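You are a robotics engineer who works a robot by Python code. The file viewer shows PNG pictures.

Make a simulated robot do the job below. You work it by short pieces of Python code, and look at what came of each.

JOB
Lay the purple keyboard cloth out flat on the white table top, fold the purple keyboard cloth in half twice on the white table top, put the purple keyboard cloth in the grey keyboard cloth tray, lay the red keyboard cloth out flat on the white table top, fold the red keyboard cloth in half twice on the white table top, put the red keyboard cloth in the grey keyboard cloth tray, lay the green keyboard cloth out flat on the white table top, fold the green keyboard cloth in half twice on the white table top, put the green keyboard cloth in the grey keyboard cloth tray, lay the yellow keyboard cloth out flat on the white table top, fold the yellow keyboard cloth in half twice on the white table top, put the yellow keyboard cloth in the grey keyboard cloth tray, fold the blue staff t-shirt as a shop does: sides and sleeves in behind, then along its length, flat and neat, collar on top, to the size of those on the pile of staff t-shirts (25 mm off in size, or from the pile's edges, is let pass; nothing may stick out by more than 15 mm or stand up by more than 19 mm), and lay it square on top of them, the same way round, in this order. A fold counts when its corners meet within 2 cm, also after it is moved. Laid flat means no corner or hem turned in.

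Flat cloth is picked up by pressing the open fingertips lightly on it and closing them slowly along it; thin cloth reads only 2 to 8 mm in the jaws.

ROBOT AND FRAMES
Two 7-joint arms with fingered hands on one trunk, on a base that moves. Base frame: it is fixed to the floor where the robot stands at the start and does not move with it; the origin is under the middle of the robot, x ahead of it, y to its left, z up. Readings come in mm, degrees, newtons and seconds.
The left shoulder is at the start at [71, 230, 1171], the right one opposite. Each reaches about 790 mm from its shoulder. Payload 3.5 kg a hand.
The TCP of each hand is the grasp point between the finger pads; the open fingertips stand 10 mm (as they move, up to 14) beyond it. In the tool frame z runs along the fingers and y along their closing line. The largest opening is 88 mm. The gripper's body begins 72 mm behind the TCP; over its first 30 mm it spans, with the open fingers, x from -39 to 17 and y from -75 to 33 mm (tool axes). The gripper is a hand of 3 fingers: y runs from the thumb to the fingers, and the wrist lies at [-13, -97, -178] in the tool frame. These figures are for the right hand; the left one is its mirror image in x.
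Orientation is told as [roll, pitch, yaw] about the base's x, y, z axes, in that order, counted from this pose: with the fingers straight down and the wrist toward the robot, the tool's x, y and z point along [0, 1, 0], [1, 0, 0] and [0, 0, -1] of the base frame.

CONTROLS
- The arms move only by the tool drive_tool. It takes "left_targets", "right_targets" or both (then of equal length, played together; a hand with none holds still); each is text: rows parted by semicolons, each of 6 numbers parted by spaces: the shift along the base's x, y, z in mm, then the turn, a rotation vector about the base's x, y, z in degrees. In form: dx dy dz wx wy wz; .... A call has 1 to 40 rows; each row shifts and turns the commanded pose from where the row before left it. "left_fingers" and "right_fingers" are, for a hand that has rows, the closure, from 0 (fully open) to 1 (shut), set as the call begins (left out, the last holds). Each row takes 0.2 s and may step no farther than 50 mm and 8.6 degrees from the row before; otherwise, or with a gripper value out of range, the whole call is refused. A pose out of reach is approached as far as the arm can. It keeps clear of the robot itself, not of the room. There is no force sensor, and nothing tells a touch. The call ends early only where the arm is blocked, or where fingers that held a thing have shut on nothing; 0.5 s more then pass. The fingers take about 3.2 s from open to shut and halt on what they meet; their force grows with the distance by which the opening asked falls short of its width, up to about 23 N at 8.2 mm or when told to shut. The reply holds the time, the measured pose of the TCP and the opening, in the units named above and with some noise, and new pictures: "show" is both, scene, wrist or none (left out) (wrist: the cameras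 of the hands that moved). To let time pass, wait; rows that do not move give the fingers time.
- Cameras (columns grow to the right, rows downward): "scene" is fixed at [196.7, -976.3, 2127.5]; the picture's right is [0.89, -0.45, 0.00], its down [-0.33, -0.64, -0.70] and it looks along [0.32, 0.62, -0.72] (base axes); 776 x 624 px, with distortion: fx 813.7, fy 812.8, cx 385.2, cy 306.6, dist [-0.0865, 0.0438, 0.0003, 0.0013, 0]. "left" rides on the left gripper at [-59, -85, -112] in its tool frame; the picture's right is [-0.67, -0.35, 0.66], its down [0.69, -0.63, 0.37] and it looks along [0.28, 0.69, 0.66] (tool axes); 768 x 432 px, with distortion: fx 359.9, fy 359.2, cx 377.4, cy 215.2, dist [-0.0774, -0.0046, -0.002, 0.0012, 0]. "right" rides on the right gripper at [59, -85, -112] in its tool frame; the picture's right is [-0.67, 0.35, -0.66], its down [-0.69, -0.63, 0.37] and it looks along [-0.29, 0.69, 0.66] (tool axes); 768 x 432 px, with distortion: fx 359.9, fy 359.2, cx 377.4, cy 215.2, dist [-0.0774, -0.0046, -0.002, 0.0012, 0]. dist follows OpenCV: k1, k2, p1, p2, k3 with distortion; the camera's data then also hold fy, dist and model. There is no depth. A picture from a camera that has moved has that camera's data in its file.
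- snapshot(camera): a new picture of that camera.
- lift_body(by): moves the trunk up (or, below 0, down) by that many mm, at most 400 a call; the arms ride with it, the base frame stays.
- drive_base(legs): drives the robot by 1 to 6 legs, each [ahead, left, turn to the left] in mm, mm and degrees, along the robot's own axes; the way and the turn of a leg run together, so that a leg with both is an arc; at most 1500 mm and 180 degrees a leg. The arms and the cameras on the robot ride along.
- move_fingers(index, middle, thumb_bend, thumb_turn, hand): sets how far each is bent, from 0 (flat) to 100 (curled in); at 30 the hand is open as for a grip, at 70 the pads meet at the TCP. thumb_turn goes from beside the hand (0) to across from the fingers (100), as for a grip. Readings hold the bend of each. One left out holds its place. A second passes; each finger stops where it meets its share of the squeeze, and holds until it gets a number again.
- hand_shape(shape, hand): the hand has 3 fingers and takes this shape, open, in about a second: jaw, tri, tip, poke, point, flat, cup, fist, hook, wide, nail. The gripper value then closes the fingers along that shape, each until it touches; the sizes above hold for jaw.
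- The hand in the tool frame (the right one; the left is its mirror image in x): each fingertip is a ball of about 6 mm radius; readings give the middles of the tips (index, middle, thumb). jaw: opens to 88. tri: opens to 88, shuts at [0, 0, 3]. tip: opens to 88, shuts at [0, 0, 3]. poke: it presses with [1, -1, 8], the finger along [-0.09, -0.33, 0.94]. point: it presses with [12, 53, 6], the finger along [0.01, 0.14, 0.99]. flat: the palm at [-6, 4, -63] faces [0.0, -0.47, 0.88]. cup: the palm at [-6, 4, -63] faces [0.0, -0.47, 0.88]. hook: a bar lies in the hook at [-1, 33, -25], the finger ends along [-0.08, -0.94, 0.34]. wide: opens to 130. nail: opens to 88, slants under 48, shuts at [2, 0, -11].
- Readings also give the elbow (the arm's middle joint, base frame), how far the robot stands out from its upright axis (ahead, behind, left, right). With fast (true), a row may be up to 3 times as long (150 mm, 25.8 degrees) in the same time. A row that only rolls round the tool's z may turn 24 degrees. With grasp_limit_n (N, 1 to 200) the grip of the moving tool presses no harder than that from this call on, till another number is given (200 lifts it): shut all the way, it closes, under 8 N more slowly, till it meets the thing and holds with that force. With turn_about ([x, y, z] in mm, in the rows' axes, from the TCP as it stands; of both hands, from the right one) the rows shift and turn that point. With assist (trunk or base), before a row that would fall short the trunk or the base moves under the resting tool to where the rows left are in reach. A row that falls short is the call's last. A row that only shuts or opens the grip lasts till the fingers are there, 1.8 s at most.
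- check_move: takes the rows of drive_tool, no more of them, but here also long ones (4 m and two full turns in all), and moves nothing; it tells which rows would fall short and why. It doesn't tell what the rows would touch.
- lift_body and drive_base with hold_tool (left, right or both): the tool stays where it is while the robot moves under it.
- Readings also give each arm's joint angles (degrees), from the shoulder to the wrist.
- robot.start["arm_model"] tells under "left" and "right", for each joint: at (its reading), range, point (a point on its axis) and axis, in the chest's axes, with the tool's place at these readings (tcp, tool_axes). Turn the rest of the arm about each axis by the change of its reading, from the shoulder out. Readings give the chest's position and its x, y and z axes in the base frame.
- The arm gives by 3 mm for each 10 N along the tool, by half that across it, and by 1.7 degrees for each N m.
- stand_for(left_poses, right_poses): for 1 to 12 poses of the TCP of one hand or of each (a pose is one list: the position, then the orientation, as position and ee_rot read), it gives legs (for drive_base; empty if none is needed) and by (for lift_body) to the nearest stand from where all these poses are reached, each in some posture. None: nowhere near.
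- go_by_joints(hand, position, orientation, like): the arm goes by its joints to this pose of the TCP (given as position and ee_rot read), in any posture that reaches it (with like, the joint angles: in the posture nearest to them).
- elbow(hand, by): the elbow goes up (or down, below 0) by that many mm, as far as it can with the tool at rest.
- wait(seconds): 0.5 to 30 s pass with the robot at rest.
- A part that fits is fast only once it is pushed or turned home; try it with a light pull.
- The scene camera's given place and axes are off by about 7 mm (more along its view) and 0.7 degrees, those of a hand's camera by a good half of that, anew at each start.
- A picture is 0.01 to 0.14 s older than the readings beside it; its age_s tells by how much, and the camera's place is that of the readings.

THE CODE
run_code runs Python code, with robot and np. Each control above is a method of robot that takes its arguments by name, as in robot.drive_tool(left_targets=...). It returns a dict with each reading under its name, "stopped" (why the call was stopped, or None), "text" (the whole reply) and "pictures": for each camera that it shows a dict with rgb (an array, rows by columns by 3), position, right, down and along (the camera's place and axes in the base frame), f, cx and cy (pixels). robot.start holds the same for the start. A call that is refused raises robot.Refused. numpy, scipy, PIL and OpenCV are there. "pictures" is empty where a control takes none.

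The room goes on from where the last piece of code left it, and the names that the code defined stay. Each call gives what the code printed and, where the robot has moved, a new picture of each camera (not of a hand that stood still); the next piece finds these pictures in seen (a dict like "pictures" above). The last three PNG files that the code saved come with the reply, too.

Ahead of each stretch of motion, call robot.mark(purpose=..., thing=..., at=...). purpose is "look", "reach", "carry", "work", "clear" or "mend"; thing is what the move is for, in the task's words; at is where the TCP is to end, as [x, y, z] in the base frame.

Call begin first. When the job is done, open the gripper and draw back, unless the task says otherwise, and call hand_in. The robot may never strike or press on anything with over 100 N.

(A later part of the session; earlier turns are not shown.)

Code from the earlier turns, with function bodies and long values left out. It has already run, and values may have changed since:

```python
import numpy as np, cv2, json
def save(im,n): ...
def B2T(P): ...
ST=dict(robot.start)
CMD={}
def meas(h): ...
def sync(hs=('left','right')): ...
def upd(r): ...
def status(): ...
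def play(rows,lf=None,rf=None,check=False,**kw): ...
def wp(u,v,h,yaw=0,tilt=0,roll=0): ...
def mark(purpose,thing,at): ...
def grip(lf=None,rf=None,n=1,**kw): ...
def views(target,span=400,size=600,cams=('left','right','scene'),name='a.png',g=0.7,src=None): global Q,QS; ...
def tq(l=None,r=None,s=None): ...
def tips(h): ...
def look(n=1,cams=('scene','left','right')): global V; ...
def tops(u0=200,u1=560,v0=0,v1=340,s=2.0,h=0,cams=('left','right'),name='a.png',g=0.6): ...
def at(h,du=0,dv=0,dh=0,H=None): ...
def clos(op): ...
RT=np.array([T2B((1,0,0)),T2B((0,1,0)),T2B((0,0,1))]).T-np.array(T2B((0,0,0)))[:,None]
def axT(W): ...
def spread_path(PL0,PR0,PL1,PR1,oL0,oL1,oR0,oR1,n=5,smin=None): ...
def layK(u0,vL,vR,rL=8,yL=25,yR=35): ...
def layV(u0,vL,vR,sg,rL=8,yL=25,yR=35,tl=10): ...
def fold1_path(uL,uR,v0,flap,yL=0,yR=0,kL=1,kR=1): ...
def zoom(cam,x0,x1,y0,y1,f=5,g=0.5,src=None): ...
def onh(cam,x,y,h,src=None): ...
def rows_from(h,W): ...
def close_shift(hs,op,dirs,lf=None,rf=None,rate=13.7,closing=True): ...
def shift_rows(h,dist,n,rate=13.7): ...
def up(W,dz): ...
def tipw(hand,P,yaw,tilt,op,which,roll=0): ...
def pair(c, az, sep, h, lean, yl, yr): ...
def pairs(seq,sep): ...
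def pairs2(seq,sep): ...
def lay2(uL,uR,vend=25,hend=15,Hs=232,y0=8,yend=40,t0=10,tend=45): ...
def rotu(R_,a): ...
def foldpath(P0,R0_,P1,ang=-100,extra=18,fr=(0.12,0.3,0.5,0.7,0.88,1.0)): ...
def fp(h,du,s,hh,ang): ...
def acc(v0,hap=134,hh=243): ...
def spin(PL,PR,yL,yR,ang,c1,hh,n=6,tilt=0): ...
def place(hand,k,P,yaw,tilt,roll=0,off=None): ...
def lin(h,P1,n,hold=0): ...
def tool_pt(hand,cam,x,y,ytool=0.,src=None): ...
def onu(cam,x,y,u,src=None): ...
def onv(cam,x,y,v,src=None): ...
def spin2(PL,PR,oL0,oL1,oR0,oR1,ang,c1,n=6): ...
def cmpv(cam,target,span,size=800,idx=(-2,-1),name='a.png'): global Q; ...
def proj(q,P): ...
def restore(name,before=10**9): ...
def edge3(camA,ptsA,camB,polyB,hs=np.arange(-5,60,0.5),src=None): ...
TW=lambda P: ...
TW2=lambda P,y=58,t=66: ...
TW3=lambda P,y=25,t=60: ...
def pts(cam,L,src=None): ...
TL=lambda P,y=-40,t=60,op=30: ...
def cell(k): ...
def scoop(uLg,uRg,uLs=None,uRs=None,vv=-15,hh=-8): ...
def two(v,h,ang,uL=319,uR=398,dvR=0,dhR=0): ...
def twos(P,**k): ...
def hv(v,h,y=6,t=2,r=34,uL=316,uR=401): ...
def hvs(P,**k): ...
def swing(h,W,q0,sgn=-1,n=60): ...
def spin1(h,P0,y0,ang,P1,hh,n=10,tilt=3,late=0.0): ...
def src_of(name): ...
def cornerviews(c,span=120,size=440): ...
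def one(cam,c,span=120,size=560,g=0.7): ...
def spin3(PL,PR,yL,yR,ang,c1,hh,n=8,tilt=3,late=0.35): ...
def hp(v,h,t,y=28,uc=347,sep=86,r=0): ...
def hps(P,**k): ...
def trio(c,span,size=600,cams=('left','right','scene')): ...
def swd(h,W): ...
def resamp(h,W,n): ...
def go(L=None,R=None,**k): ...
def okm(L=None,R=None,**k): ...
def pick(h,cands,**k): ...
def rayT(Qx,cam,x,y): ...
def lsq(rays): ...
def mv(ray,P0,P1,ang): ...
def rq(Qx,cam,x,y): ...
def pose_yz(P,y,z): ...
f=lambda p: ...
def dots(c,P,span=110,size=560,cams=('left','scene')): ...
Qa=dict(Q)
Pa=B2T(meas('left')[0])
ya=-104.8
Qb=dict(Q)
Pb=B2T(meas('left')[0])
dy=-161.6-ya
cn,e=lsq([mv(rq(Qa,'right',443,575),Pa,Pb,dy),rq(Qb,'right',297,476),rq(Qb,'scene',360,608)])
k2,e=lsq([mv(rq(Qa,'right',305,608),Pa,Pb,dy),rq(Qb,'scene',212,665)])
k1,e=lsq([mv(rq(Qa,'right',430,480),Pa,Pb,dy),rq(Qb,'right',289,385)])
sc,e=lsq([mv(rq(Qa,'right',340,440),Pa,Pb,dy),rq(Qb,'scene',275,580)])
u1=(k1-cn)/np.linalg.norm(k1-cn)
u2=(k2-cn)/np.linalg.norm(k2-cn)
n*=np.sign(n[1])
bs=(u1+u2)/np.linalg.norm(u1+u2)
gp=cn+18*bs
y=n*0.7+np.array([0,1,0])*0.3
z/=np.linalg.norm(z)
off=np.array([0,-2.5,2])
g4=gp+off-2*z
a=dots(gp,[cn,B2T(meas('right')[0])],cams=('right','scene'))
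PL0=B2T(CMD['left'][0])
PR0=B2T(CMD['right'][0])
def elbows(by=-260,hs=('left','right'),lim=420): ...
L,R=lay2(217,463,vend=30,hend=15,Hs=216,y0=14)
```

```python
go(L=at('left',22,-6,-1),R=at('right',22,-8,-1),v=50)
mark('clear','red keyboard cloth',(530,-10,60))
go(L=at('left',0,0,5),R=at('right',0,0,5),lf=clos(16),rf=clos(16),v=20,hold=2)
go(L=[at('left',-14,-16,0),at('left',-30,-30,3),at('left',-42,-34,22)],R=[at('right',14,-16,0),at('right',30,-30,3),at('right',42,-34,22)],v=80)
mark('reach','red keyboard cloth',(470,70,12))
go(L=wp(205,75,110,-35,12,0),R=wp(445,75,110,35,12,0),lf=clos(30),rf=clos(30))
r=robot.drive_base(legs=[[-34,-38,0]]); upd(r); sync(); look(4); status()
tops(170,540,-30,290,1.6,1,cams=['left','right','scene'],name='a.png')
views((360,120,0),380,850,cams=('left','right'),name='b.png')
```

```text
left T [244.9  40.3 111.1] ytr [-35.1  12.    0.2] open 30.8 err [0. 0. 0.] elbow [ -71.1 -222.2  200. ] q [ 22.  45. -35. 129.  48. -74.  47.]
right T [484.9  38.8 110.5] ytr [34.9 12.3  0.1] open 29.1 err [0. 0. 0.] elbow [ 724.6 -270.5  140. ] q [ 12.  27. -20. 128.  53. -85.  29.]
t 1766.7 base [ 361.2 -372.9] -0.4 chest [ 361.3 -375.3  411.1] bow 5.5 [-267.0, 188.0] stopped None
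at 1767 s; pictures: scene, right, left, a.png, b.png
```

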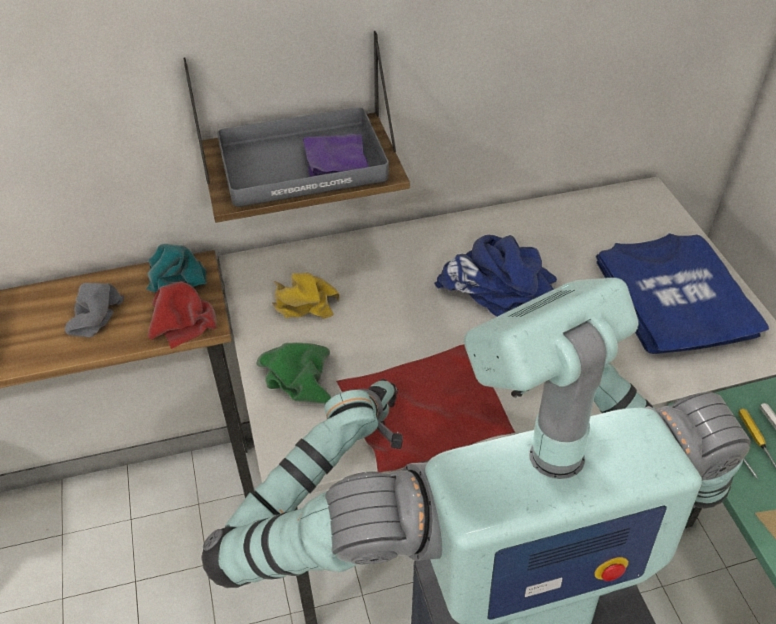

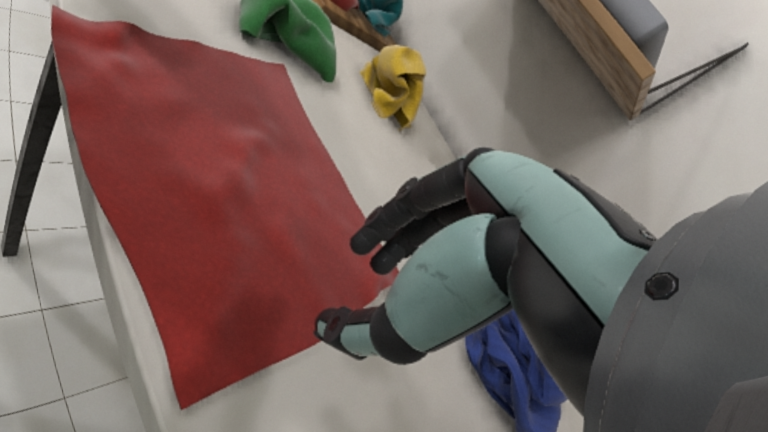

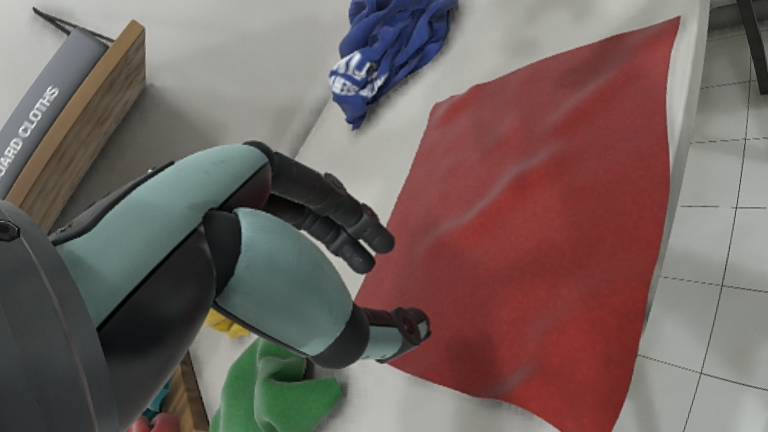

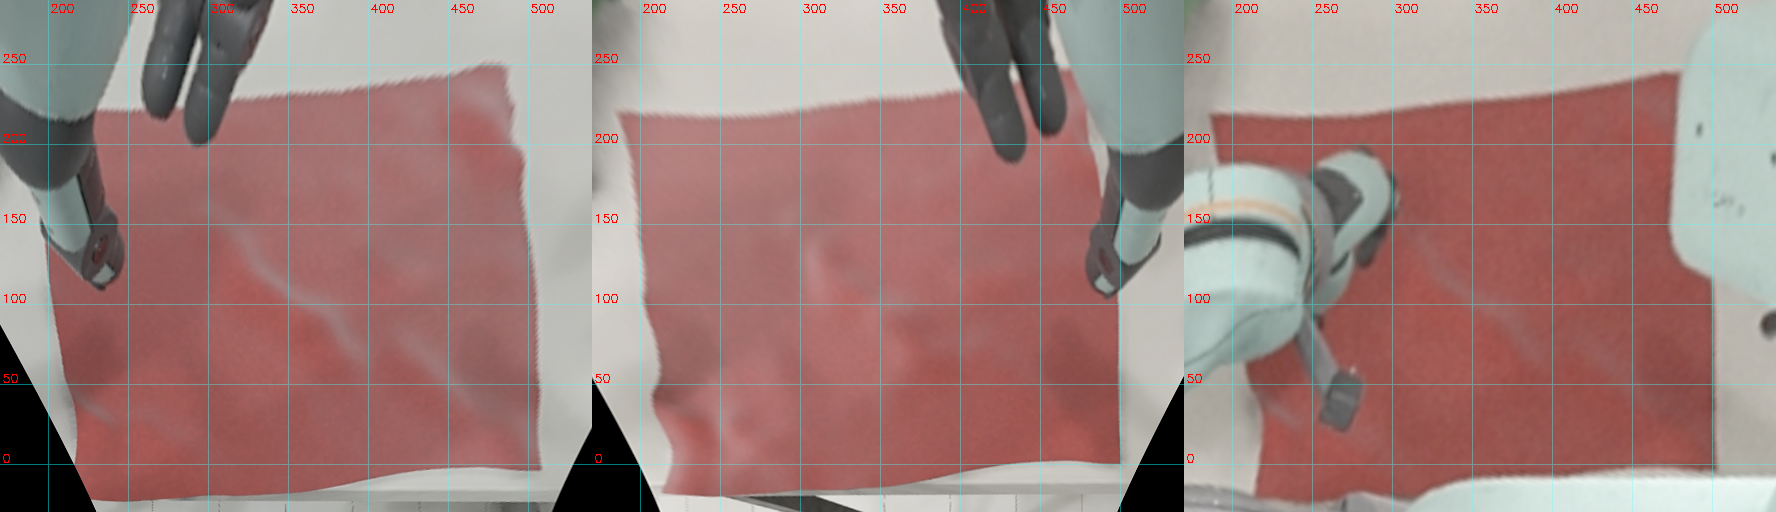

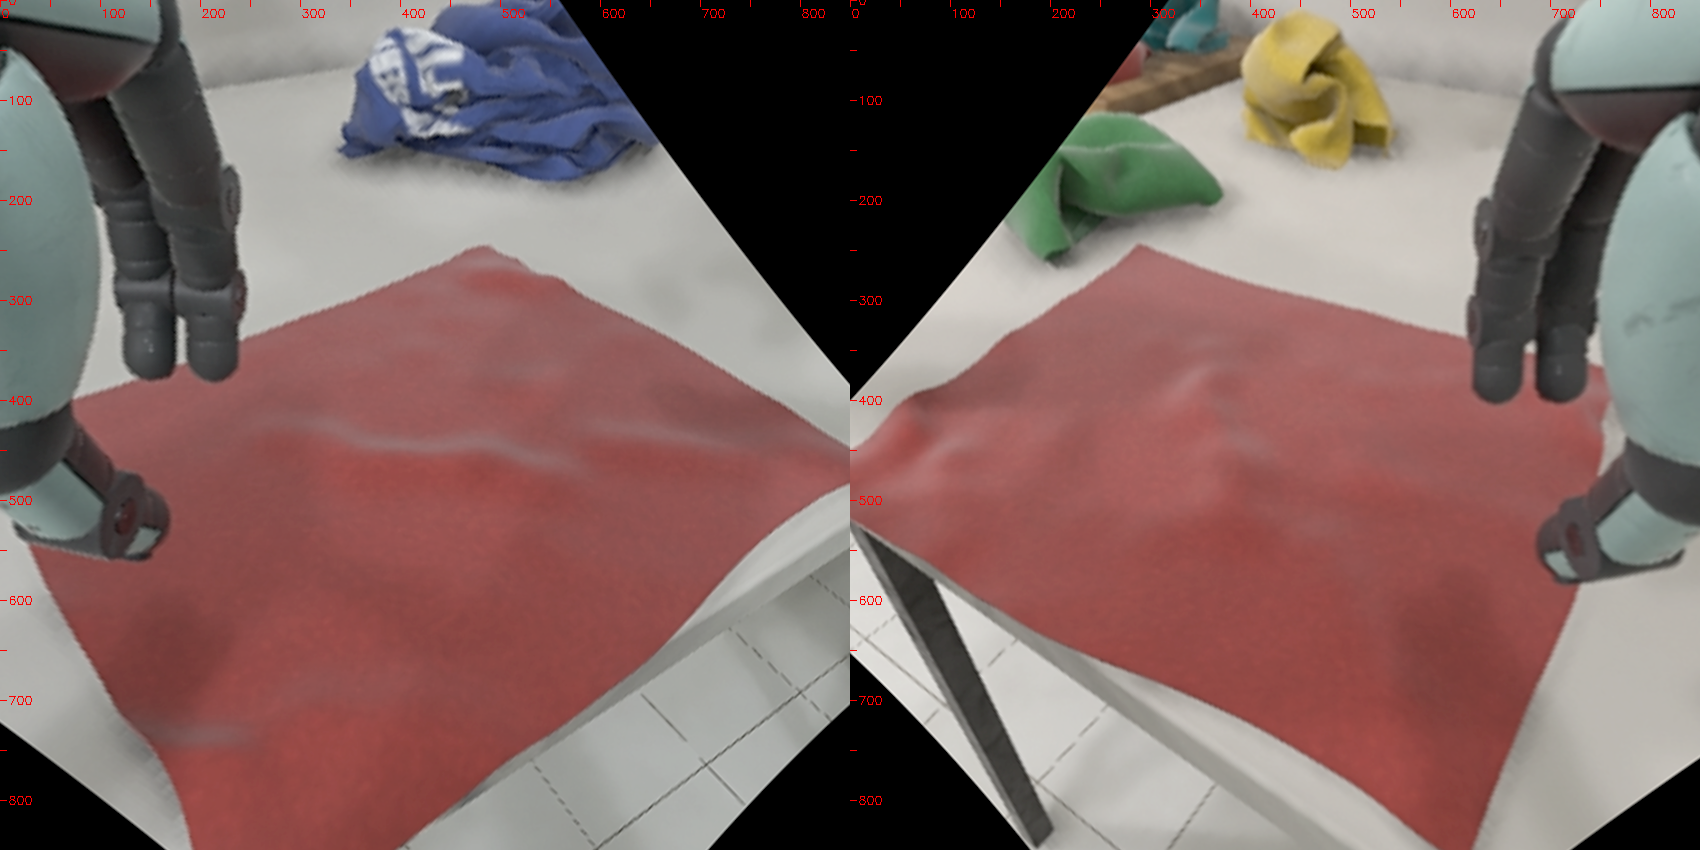

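```python
mark('work','red keyboard cloth',(462,172,10))
PL=np.array([245,150.]); PR=np.array([455,170.])
L,R=spin3(PL,PR,-30,34,-4.6,(358,176),9.3,n=2,late=0.0)
go(L=[up(L[0],35),up(L[0],8),L[0]],R=[up(R[0],35),up(R[0],8),R[0]],lf=clos(14),rf=clos(14),v=130,hold=1)
print(tips('left')[:,2],tips('right')[:,2])
go(L=L[1:],R=R[1:],v=40)
go(L=up(L[-1],40),R=up(R[-1],40),v=70,hold=4); look(4)
tops(170,540,-30,290,1.6,1,cams=['left','right','scene'],name='a.png')
views((495,245,2),130,700,cams=('left','right'),name='b.png')
```

```text
[8.1 9.  8.6] [9.5 8.9 7.7]
at 1773 s; pictures: scene, right, left, a.png, b.png
```

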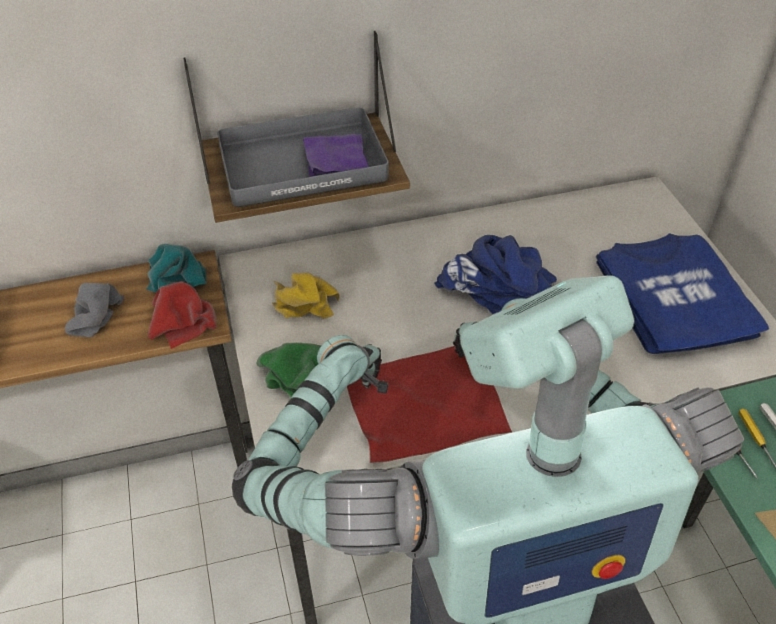

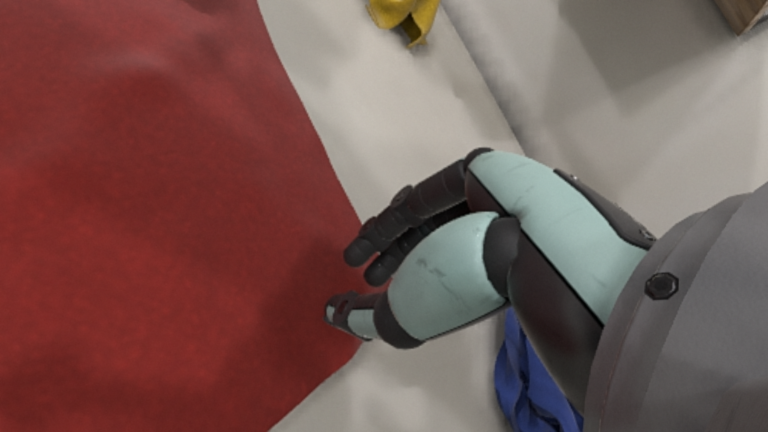

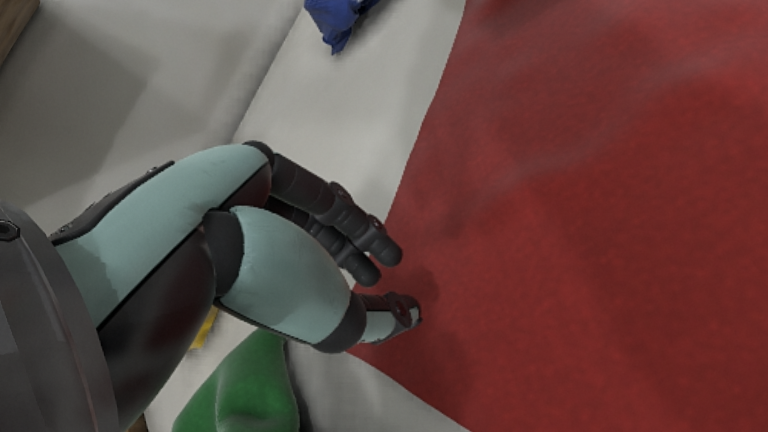

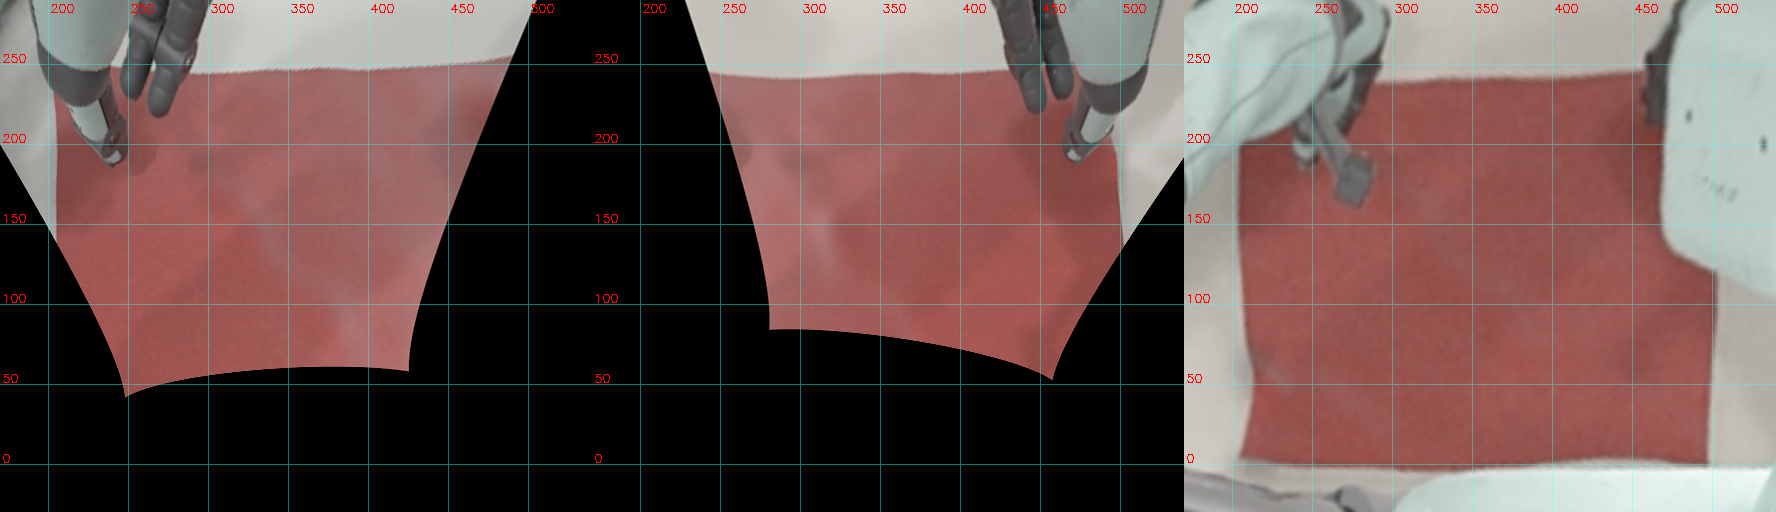

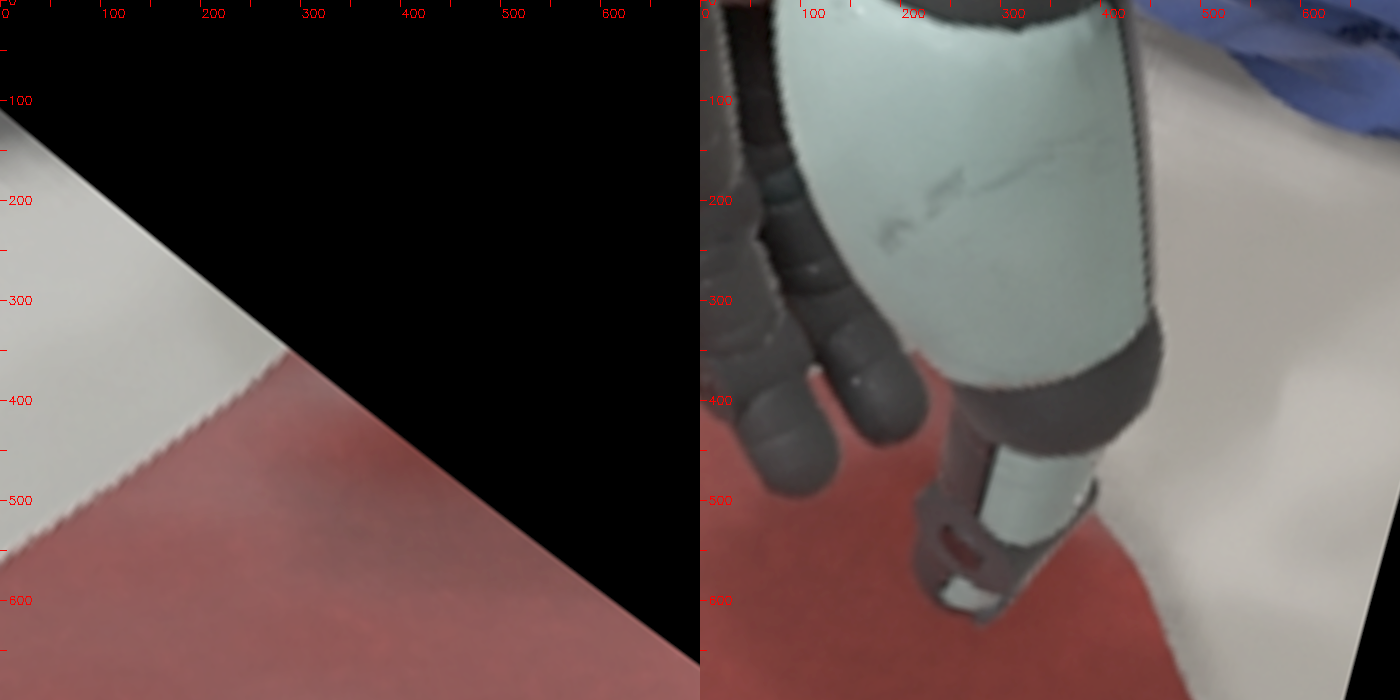

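```python
mark('reach','red keyboard cloth',(470,62,10))
go(L=wp(240,70,50,-42,8,0),R=wp(485,70,50,10,8,0),v=140,hold=1); look(5)
views((488,235,2),130,800,cams=('left','right'),name='b.png')
tops(170,540,-30,290,1.6,1,cams=['left','right','scene'],name='a.png')
```

```text
at 1775 s; pictures: scene, right, left, b.png, a.png
```

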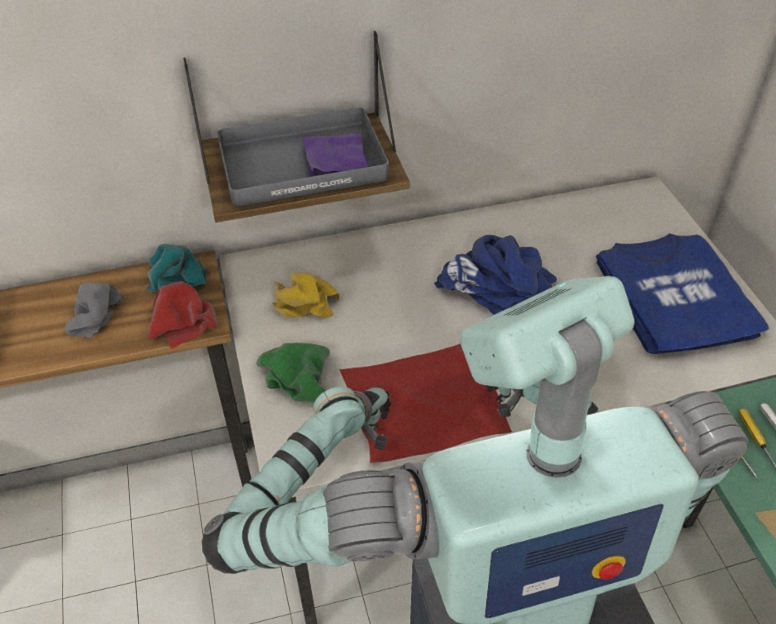

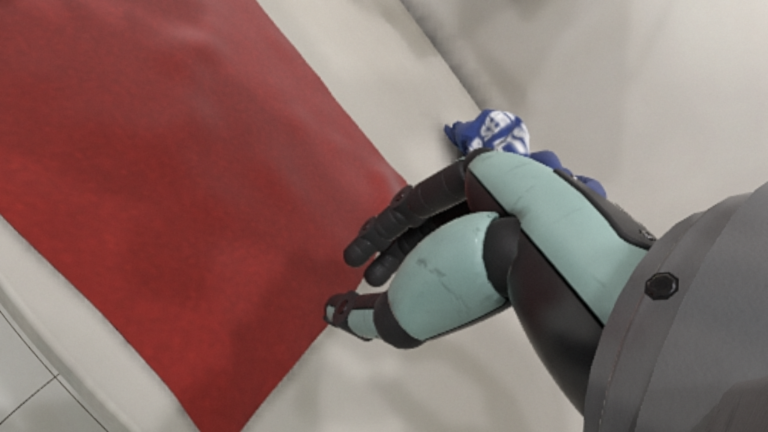

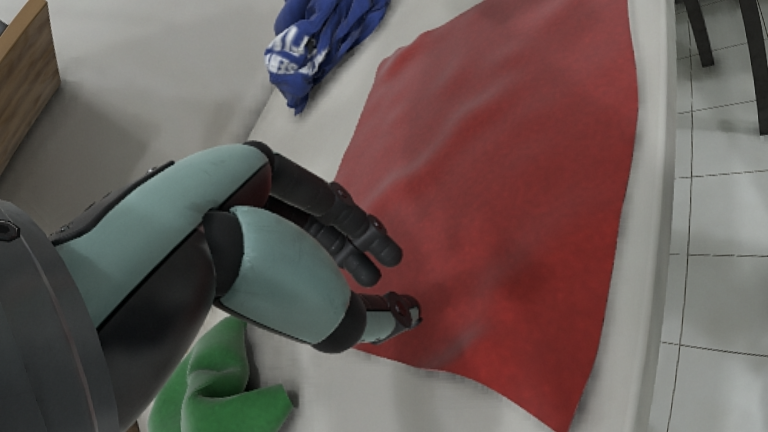

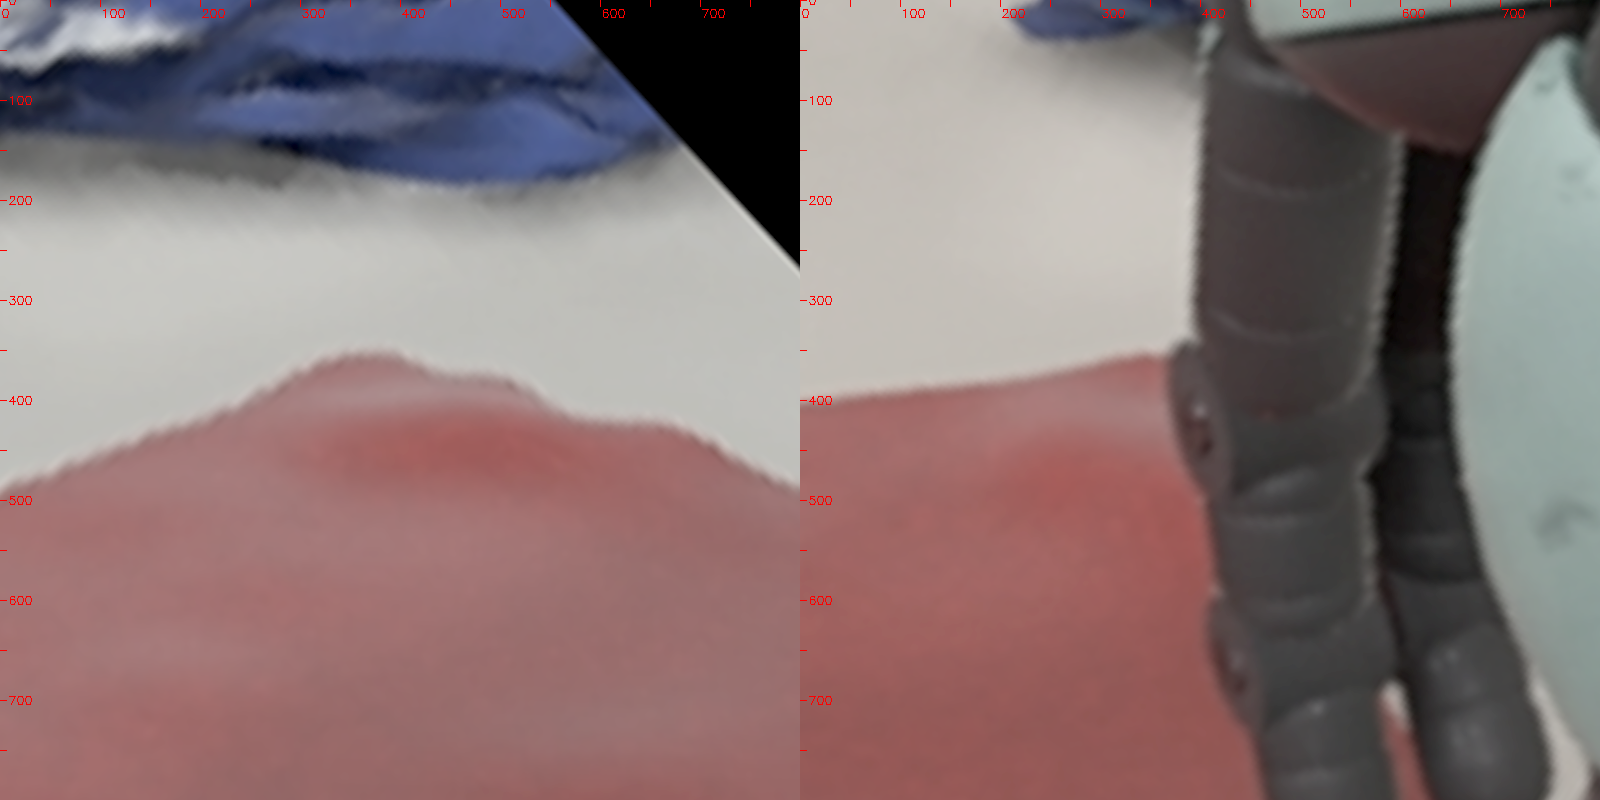

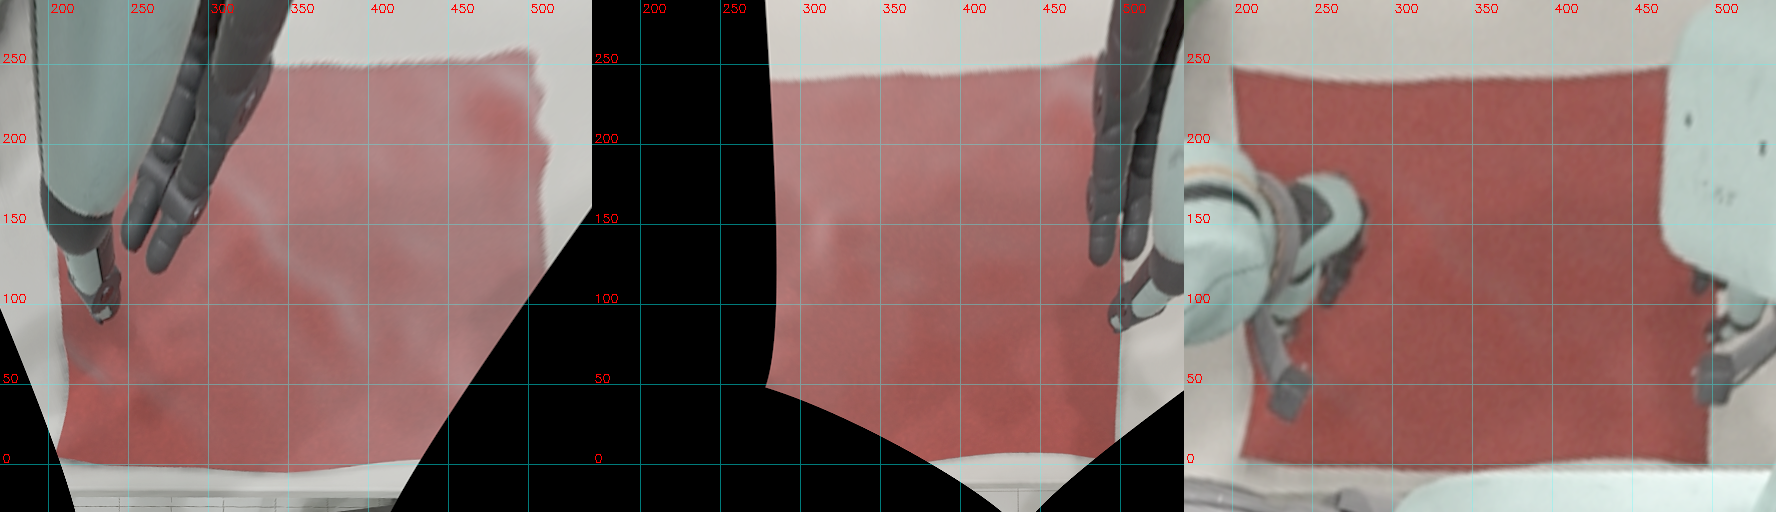

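```python
mark('look','red keyboard cloth',(530,270,55))
go(R=pick('R',[wp(535,v,55,y,0,0) for v,y in((275,15),(262,15),(250,20))]),v=180,hold=1); look(5)
views((488,240,2),110,800,cams=('right',),name='b.png')
tops(420,540,180,290,6,1,cams=['right'],name='a.png')
```

```text
at 1776 s; pictures: scene, right, b.png, a.png
```

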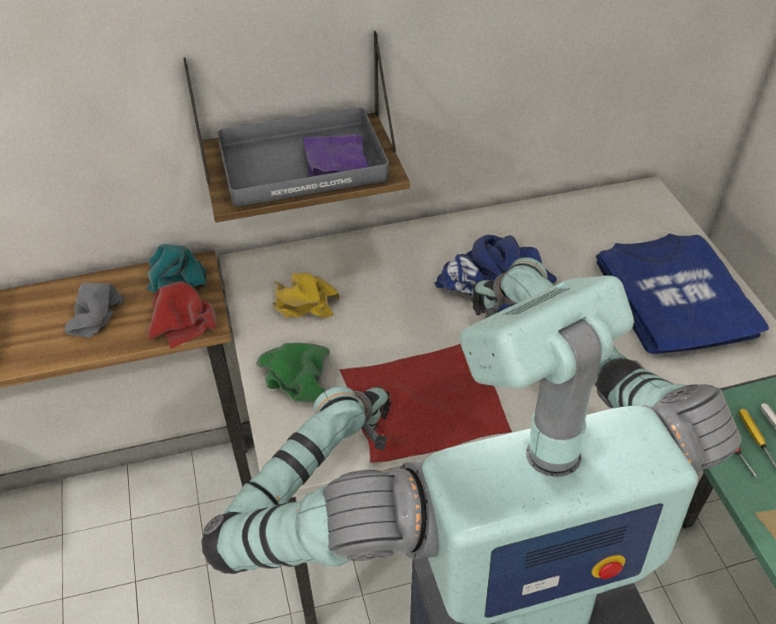

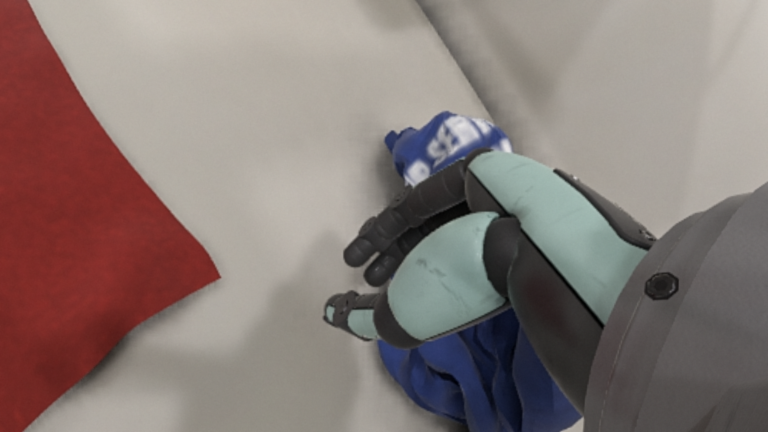

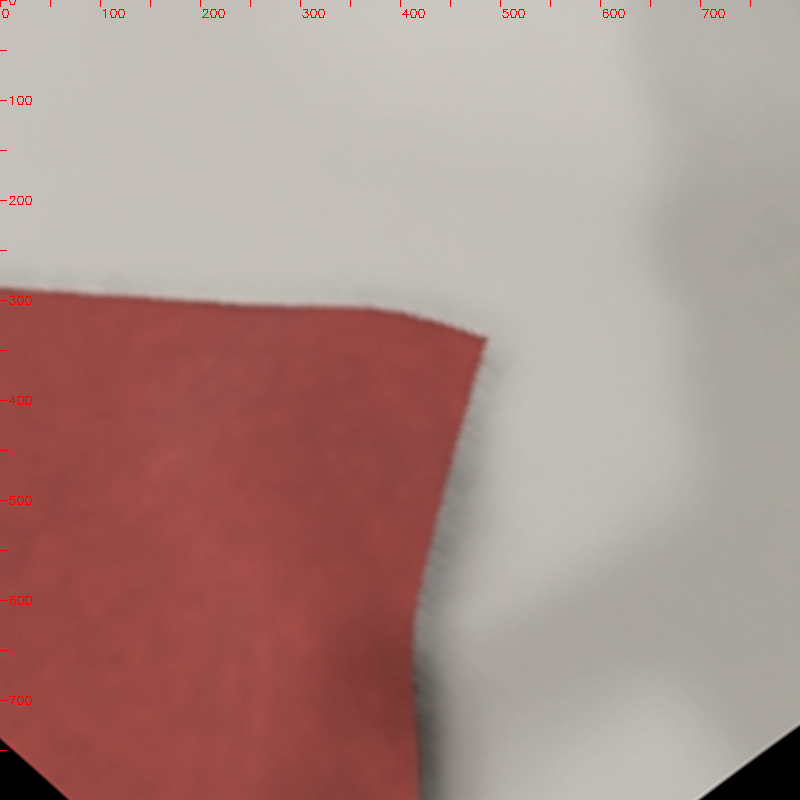

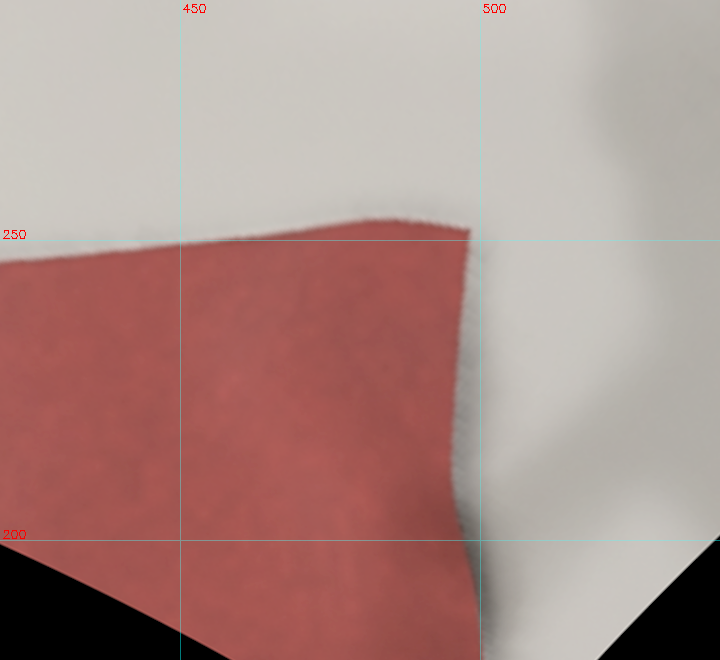

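```python
mark('work','red keyboard cloth',(476,18,9))
PL=np.array([236,62.]); PR=np.array([467,62.])
L,R=spin3(PL,PR,-38,36,0.3,(360.5,18),9.3,n=2,late=0.0)
go(L=[up(L[0],30),up(L[0],8),L[0]],R=[up(R[0],30),up(R[0],8),R[0]],v=170,hold=1)
go(L=L[1:],R=R[1:],v=70)
def beside(uL,uR,op=50):
    a=B2T(CMD['left'][0]); b=B2T(CMD['right'][0])
    go(L=[at('left',0,0,12),wp((a[0]+uL-42)/2-8,-4,42,-40,35,0),wp(uL-44,-24,28,-40,56,0),wp(uL-42,-24,4,-40,60,0)],
       R=[at('right',0,0,12),wp((b[0]+uR+42)/2+8,-4,42,40,35,0),wp(uR+44,-24,28,40,56,0),wp(uR+42,-24,4,40,60,0)],lf=clos(op),rf=clos(op),v=130,w=42)
mark('reach','red keyboard cloth',(490,-24,8))
beside(213,506); look(3); status()
def ends(cL,cR,span=130,size=430):
    return np.vstack([np.hstack([one('left',cL,span,size),one('right',cL,span,size)]),np.hstack([one('left',cR,span,size),one('right',cR,span,size)])])
views((360,-35,-8),380,850,cams=('left','right'),name='a.png')
save(np.hstack([one('left',(225,-35,-8),110,600),one('right',(495,-35,-8),110,600)]),'b.png')
tops(170,540,-30,290,2,1,cams=['scene'],name='c.png')
```

```text
left T [170.  -23.6   3.3] ytr [-40.5  59.9   0.2] open 51.4 err [-1.   0.4 -0.7] elbow [ -73.3 -378.   180. ] q [ -9.  43. -34.  94.   1.  46.   2.]
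right T [547.  -24.2   4.3] ytr [39.9 60.   0.5] open 50.2 err [-1.  -0.2  0.3] elbow [ 825.8 -329.1  207. ] q [  2.  53. -54.  95.  26.  53. -20.]
t 1783.5 base [ 361.1 -372.8] -0.4 chest [ 360.  -375.1  411.1] bow 5.5 [-267.0, 188.0] stopped None
at 1784 s; pictures: scene, right, left, a.png, b.png, c.png
```

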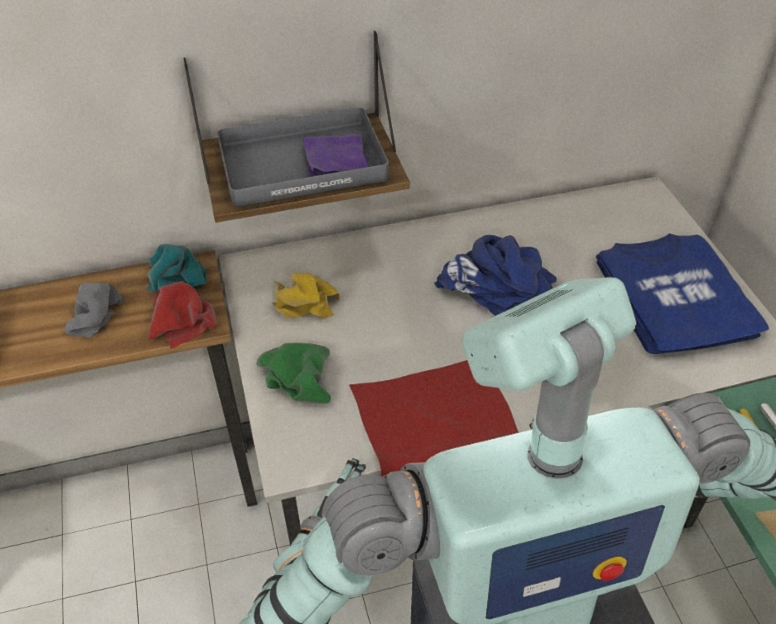

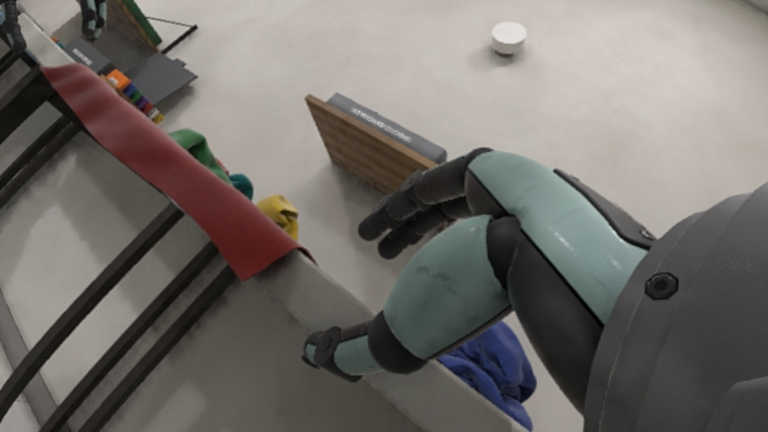

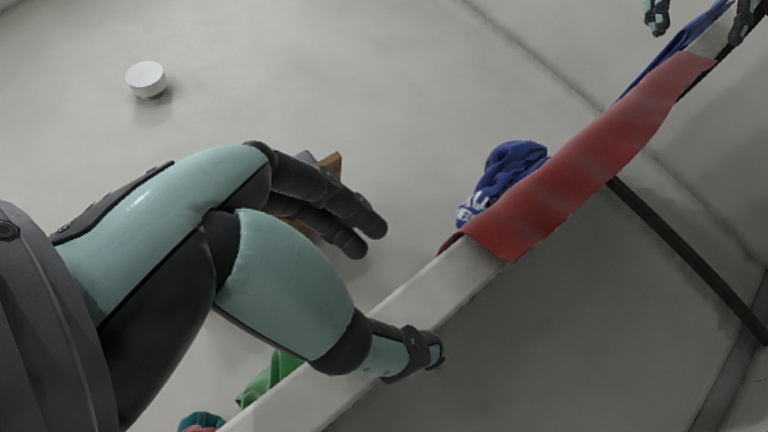

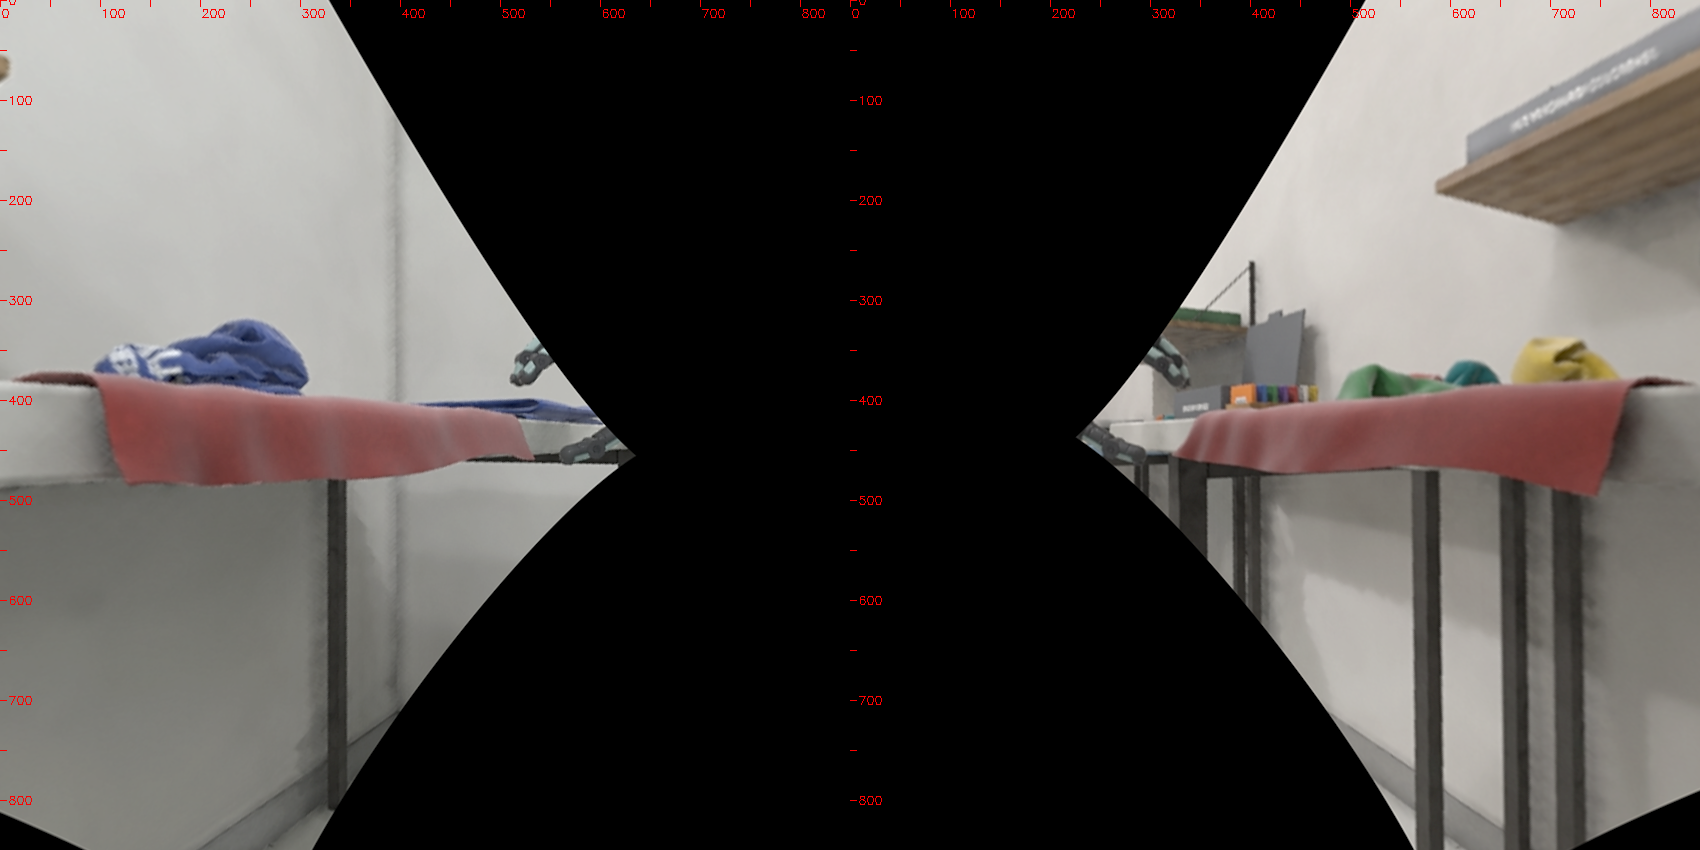

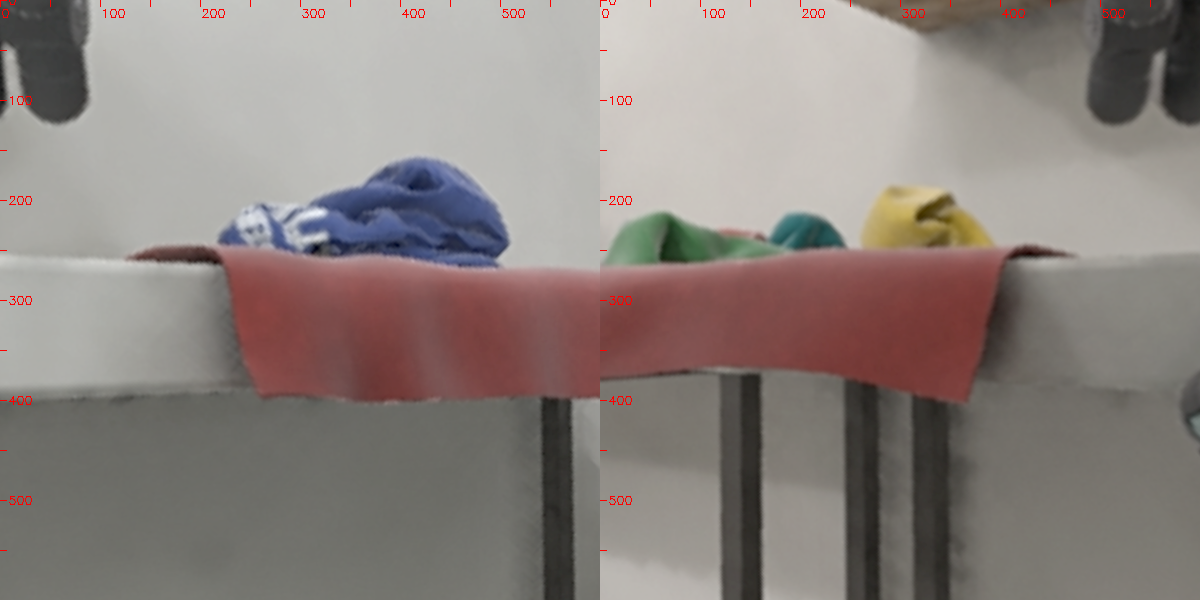

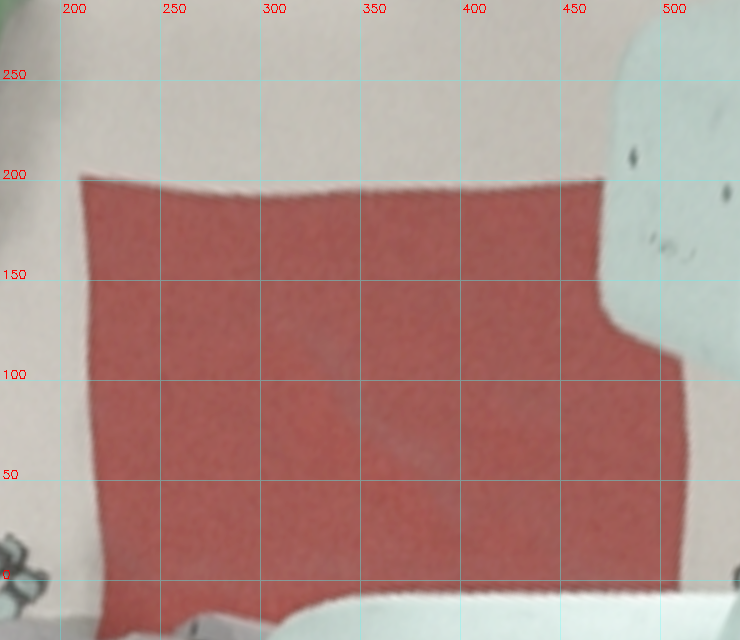

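```python
NL=tq(l=(128,484),r=(323,455)); NR=tq(l=(533,458),r=(748,495)); print(NL,NR)
uLg=NL[0][0]+17; uRg=NR[0][0]-17
sync()
tl=lambda u,v,h,t=70: tipw('left',(u,v,h),-45,t,50,'thumb'); tr=lambda u,v,h,t=70: tipw('right',(u,v,h),45,t,50,'thumb')
L=[tl(uLg-45,-24,-36),tl(uLg-15,-17,-37.5),tl(uLg+2,-16,-37.5)]; R=[tr(uRg+45,-24,-36),tr(uRg+15,-17,-37.5),tr(uRg-2,-16,-37.5)]
L2=[tl(uLg+2,-20,-32),tl(uLg+2,-21.5,-22)]; R2=[tr(uRg-2,-20,-32),tr(uRg-2,-21.5,-22)]
print(B2T(L[-1][0]),B2T(L2[-1][0]))
# finger height at the lowest pose
for W in(L[-1],): print('finger',(B2T(W[0])+RT.T@W[1]@np.array([2,31.3,3.3])).round(1))
ok=go(L=L+L2,R=R+R2,check=True)
```

```text
(array([219.5, -30.3, -25.9]), [0.2, 0.2]) (array([507.2, -30.9, -26.4]), [0.2, 0.2])
[245.2  -9.3  -7.4] [245.2 -14.8   8.1]
finger [253.6   1.9  20.9]
5 rows: every row is in reach
at 1784 s; pictures: scene
```

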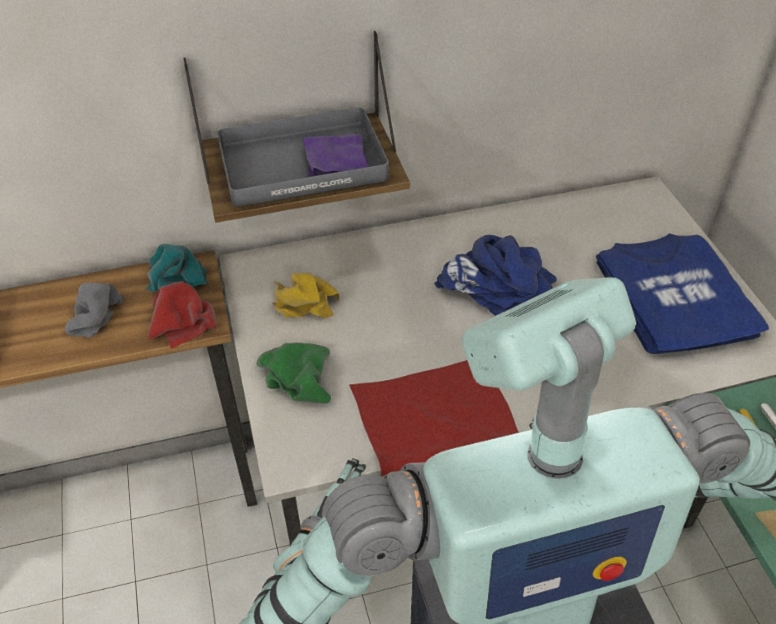

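```python
def scoop2(uLg,uRg,vend=-24,hend=7,y=45,t=68,op=50,show=True):
    tl=lambda u,v,h: tipw('left',(u,v,h),-y,t,op,'thumb'); tr=lambda u,v,h: tipw('right',(u,v,h),y,t,op,'thumb')
    a=tips('left')[2]; b=tips('right')[2]
    go(L=[tl((a[0]+uLg-20)/2,-25,-36),tl(uLg-16,-19,-37),tl(uLg,-18,-37)],R=[tr((b[0]+uRg+20)/2,-25,-36),tr(uRg+16,-19,-37),tr(uRg,-18,-37)],v=70)
    go(L=[tl(uLg,-21,-32),tl(uLg-1,-22,-22)],R=[tr(uRg,-21,-32),tr(uRg+1,-22,-22)],v=35)
    look(1); i0=np.hstack([one('left',(uLg,-28,-8),110,500),one('right',(uRg,-28,-8),110,500),one('right',(uLg,-28,-8),110,400,)[0:400] if False else one('scene',((uLg+uRg)/2,60,0),340,500)])
    play({'left':lin('left',(uLg,vend,hend),9,3),'right':lin('right',(uRg,vend,hend),9,3)},1.0,1.0)
    look(2); i1=np.hstack([one('left',(uLg,-28,0),110,500),one('right',(uRg,-28,0),110,500),one('scene',((uLg+uRg)/2,60,0),340,500)])
    save(np.vstack([i0,i1]),'a.png')
scoop2(uLg,uRg); status()
views((363,-25,3),380,850,cams=('left','right'),name='b.png')
```

```text
left T [237.  -24.1   8.3] ytr [-44.5  68.1  -0.2] open 0.0 err [ 0.5 -0.1  1.3] elbow [ -37.3 -359.2  151. ] q [ -4.  35. -39.  89.  -5.  54.  -2.]
right T [490.2 -24.5   7.2] ytr [45.1 68.2 -0.4] open 0.0 err [-0.  -0.5  0.2] elbow [ 791.6 -312.7  175. ] q [  6.  44. -57.  88.  17.  60. -20.]
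t 1789.3 base [ 361.1 -372.7] -0.4 chest [ 360.3 -375.6  411.2] bow 5.4 [-267.0, 188.0] stopped None
at 1790 s; pictures: scene, right, left, a.png, b.png
```

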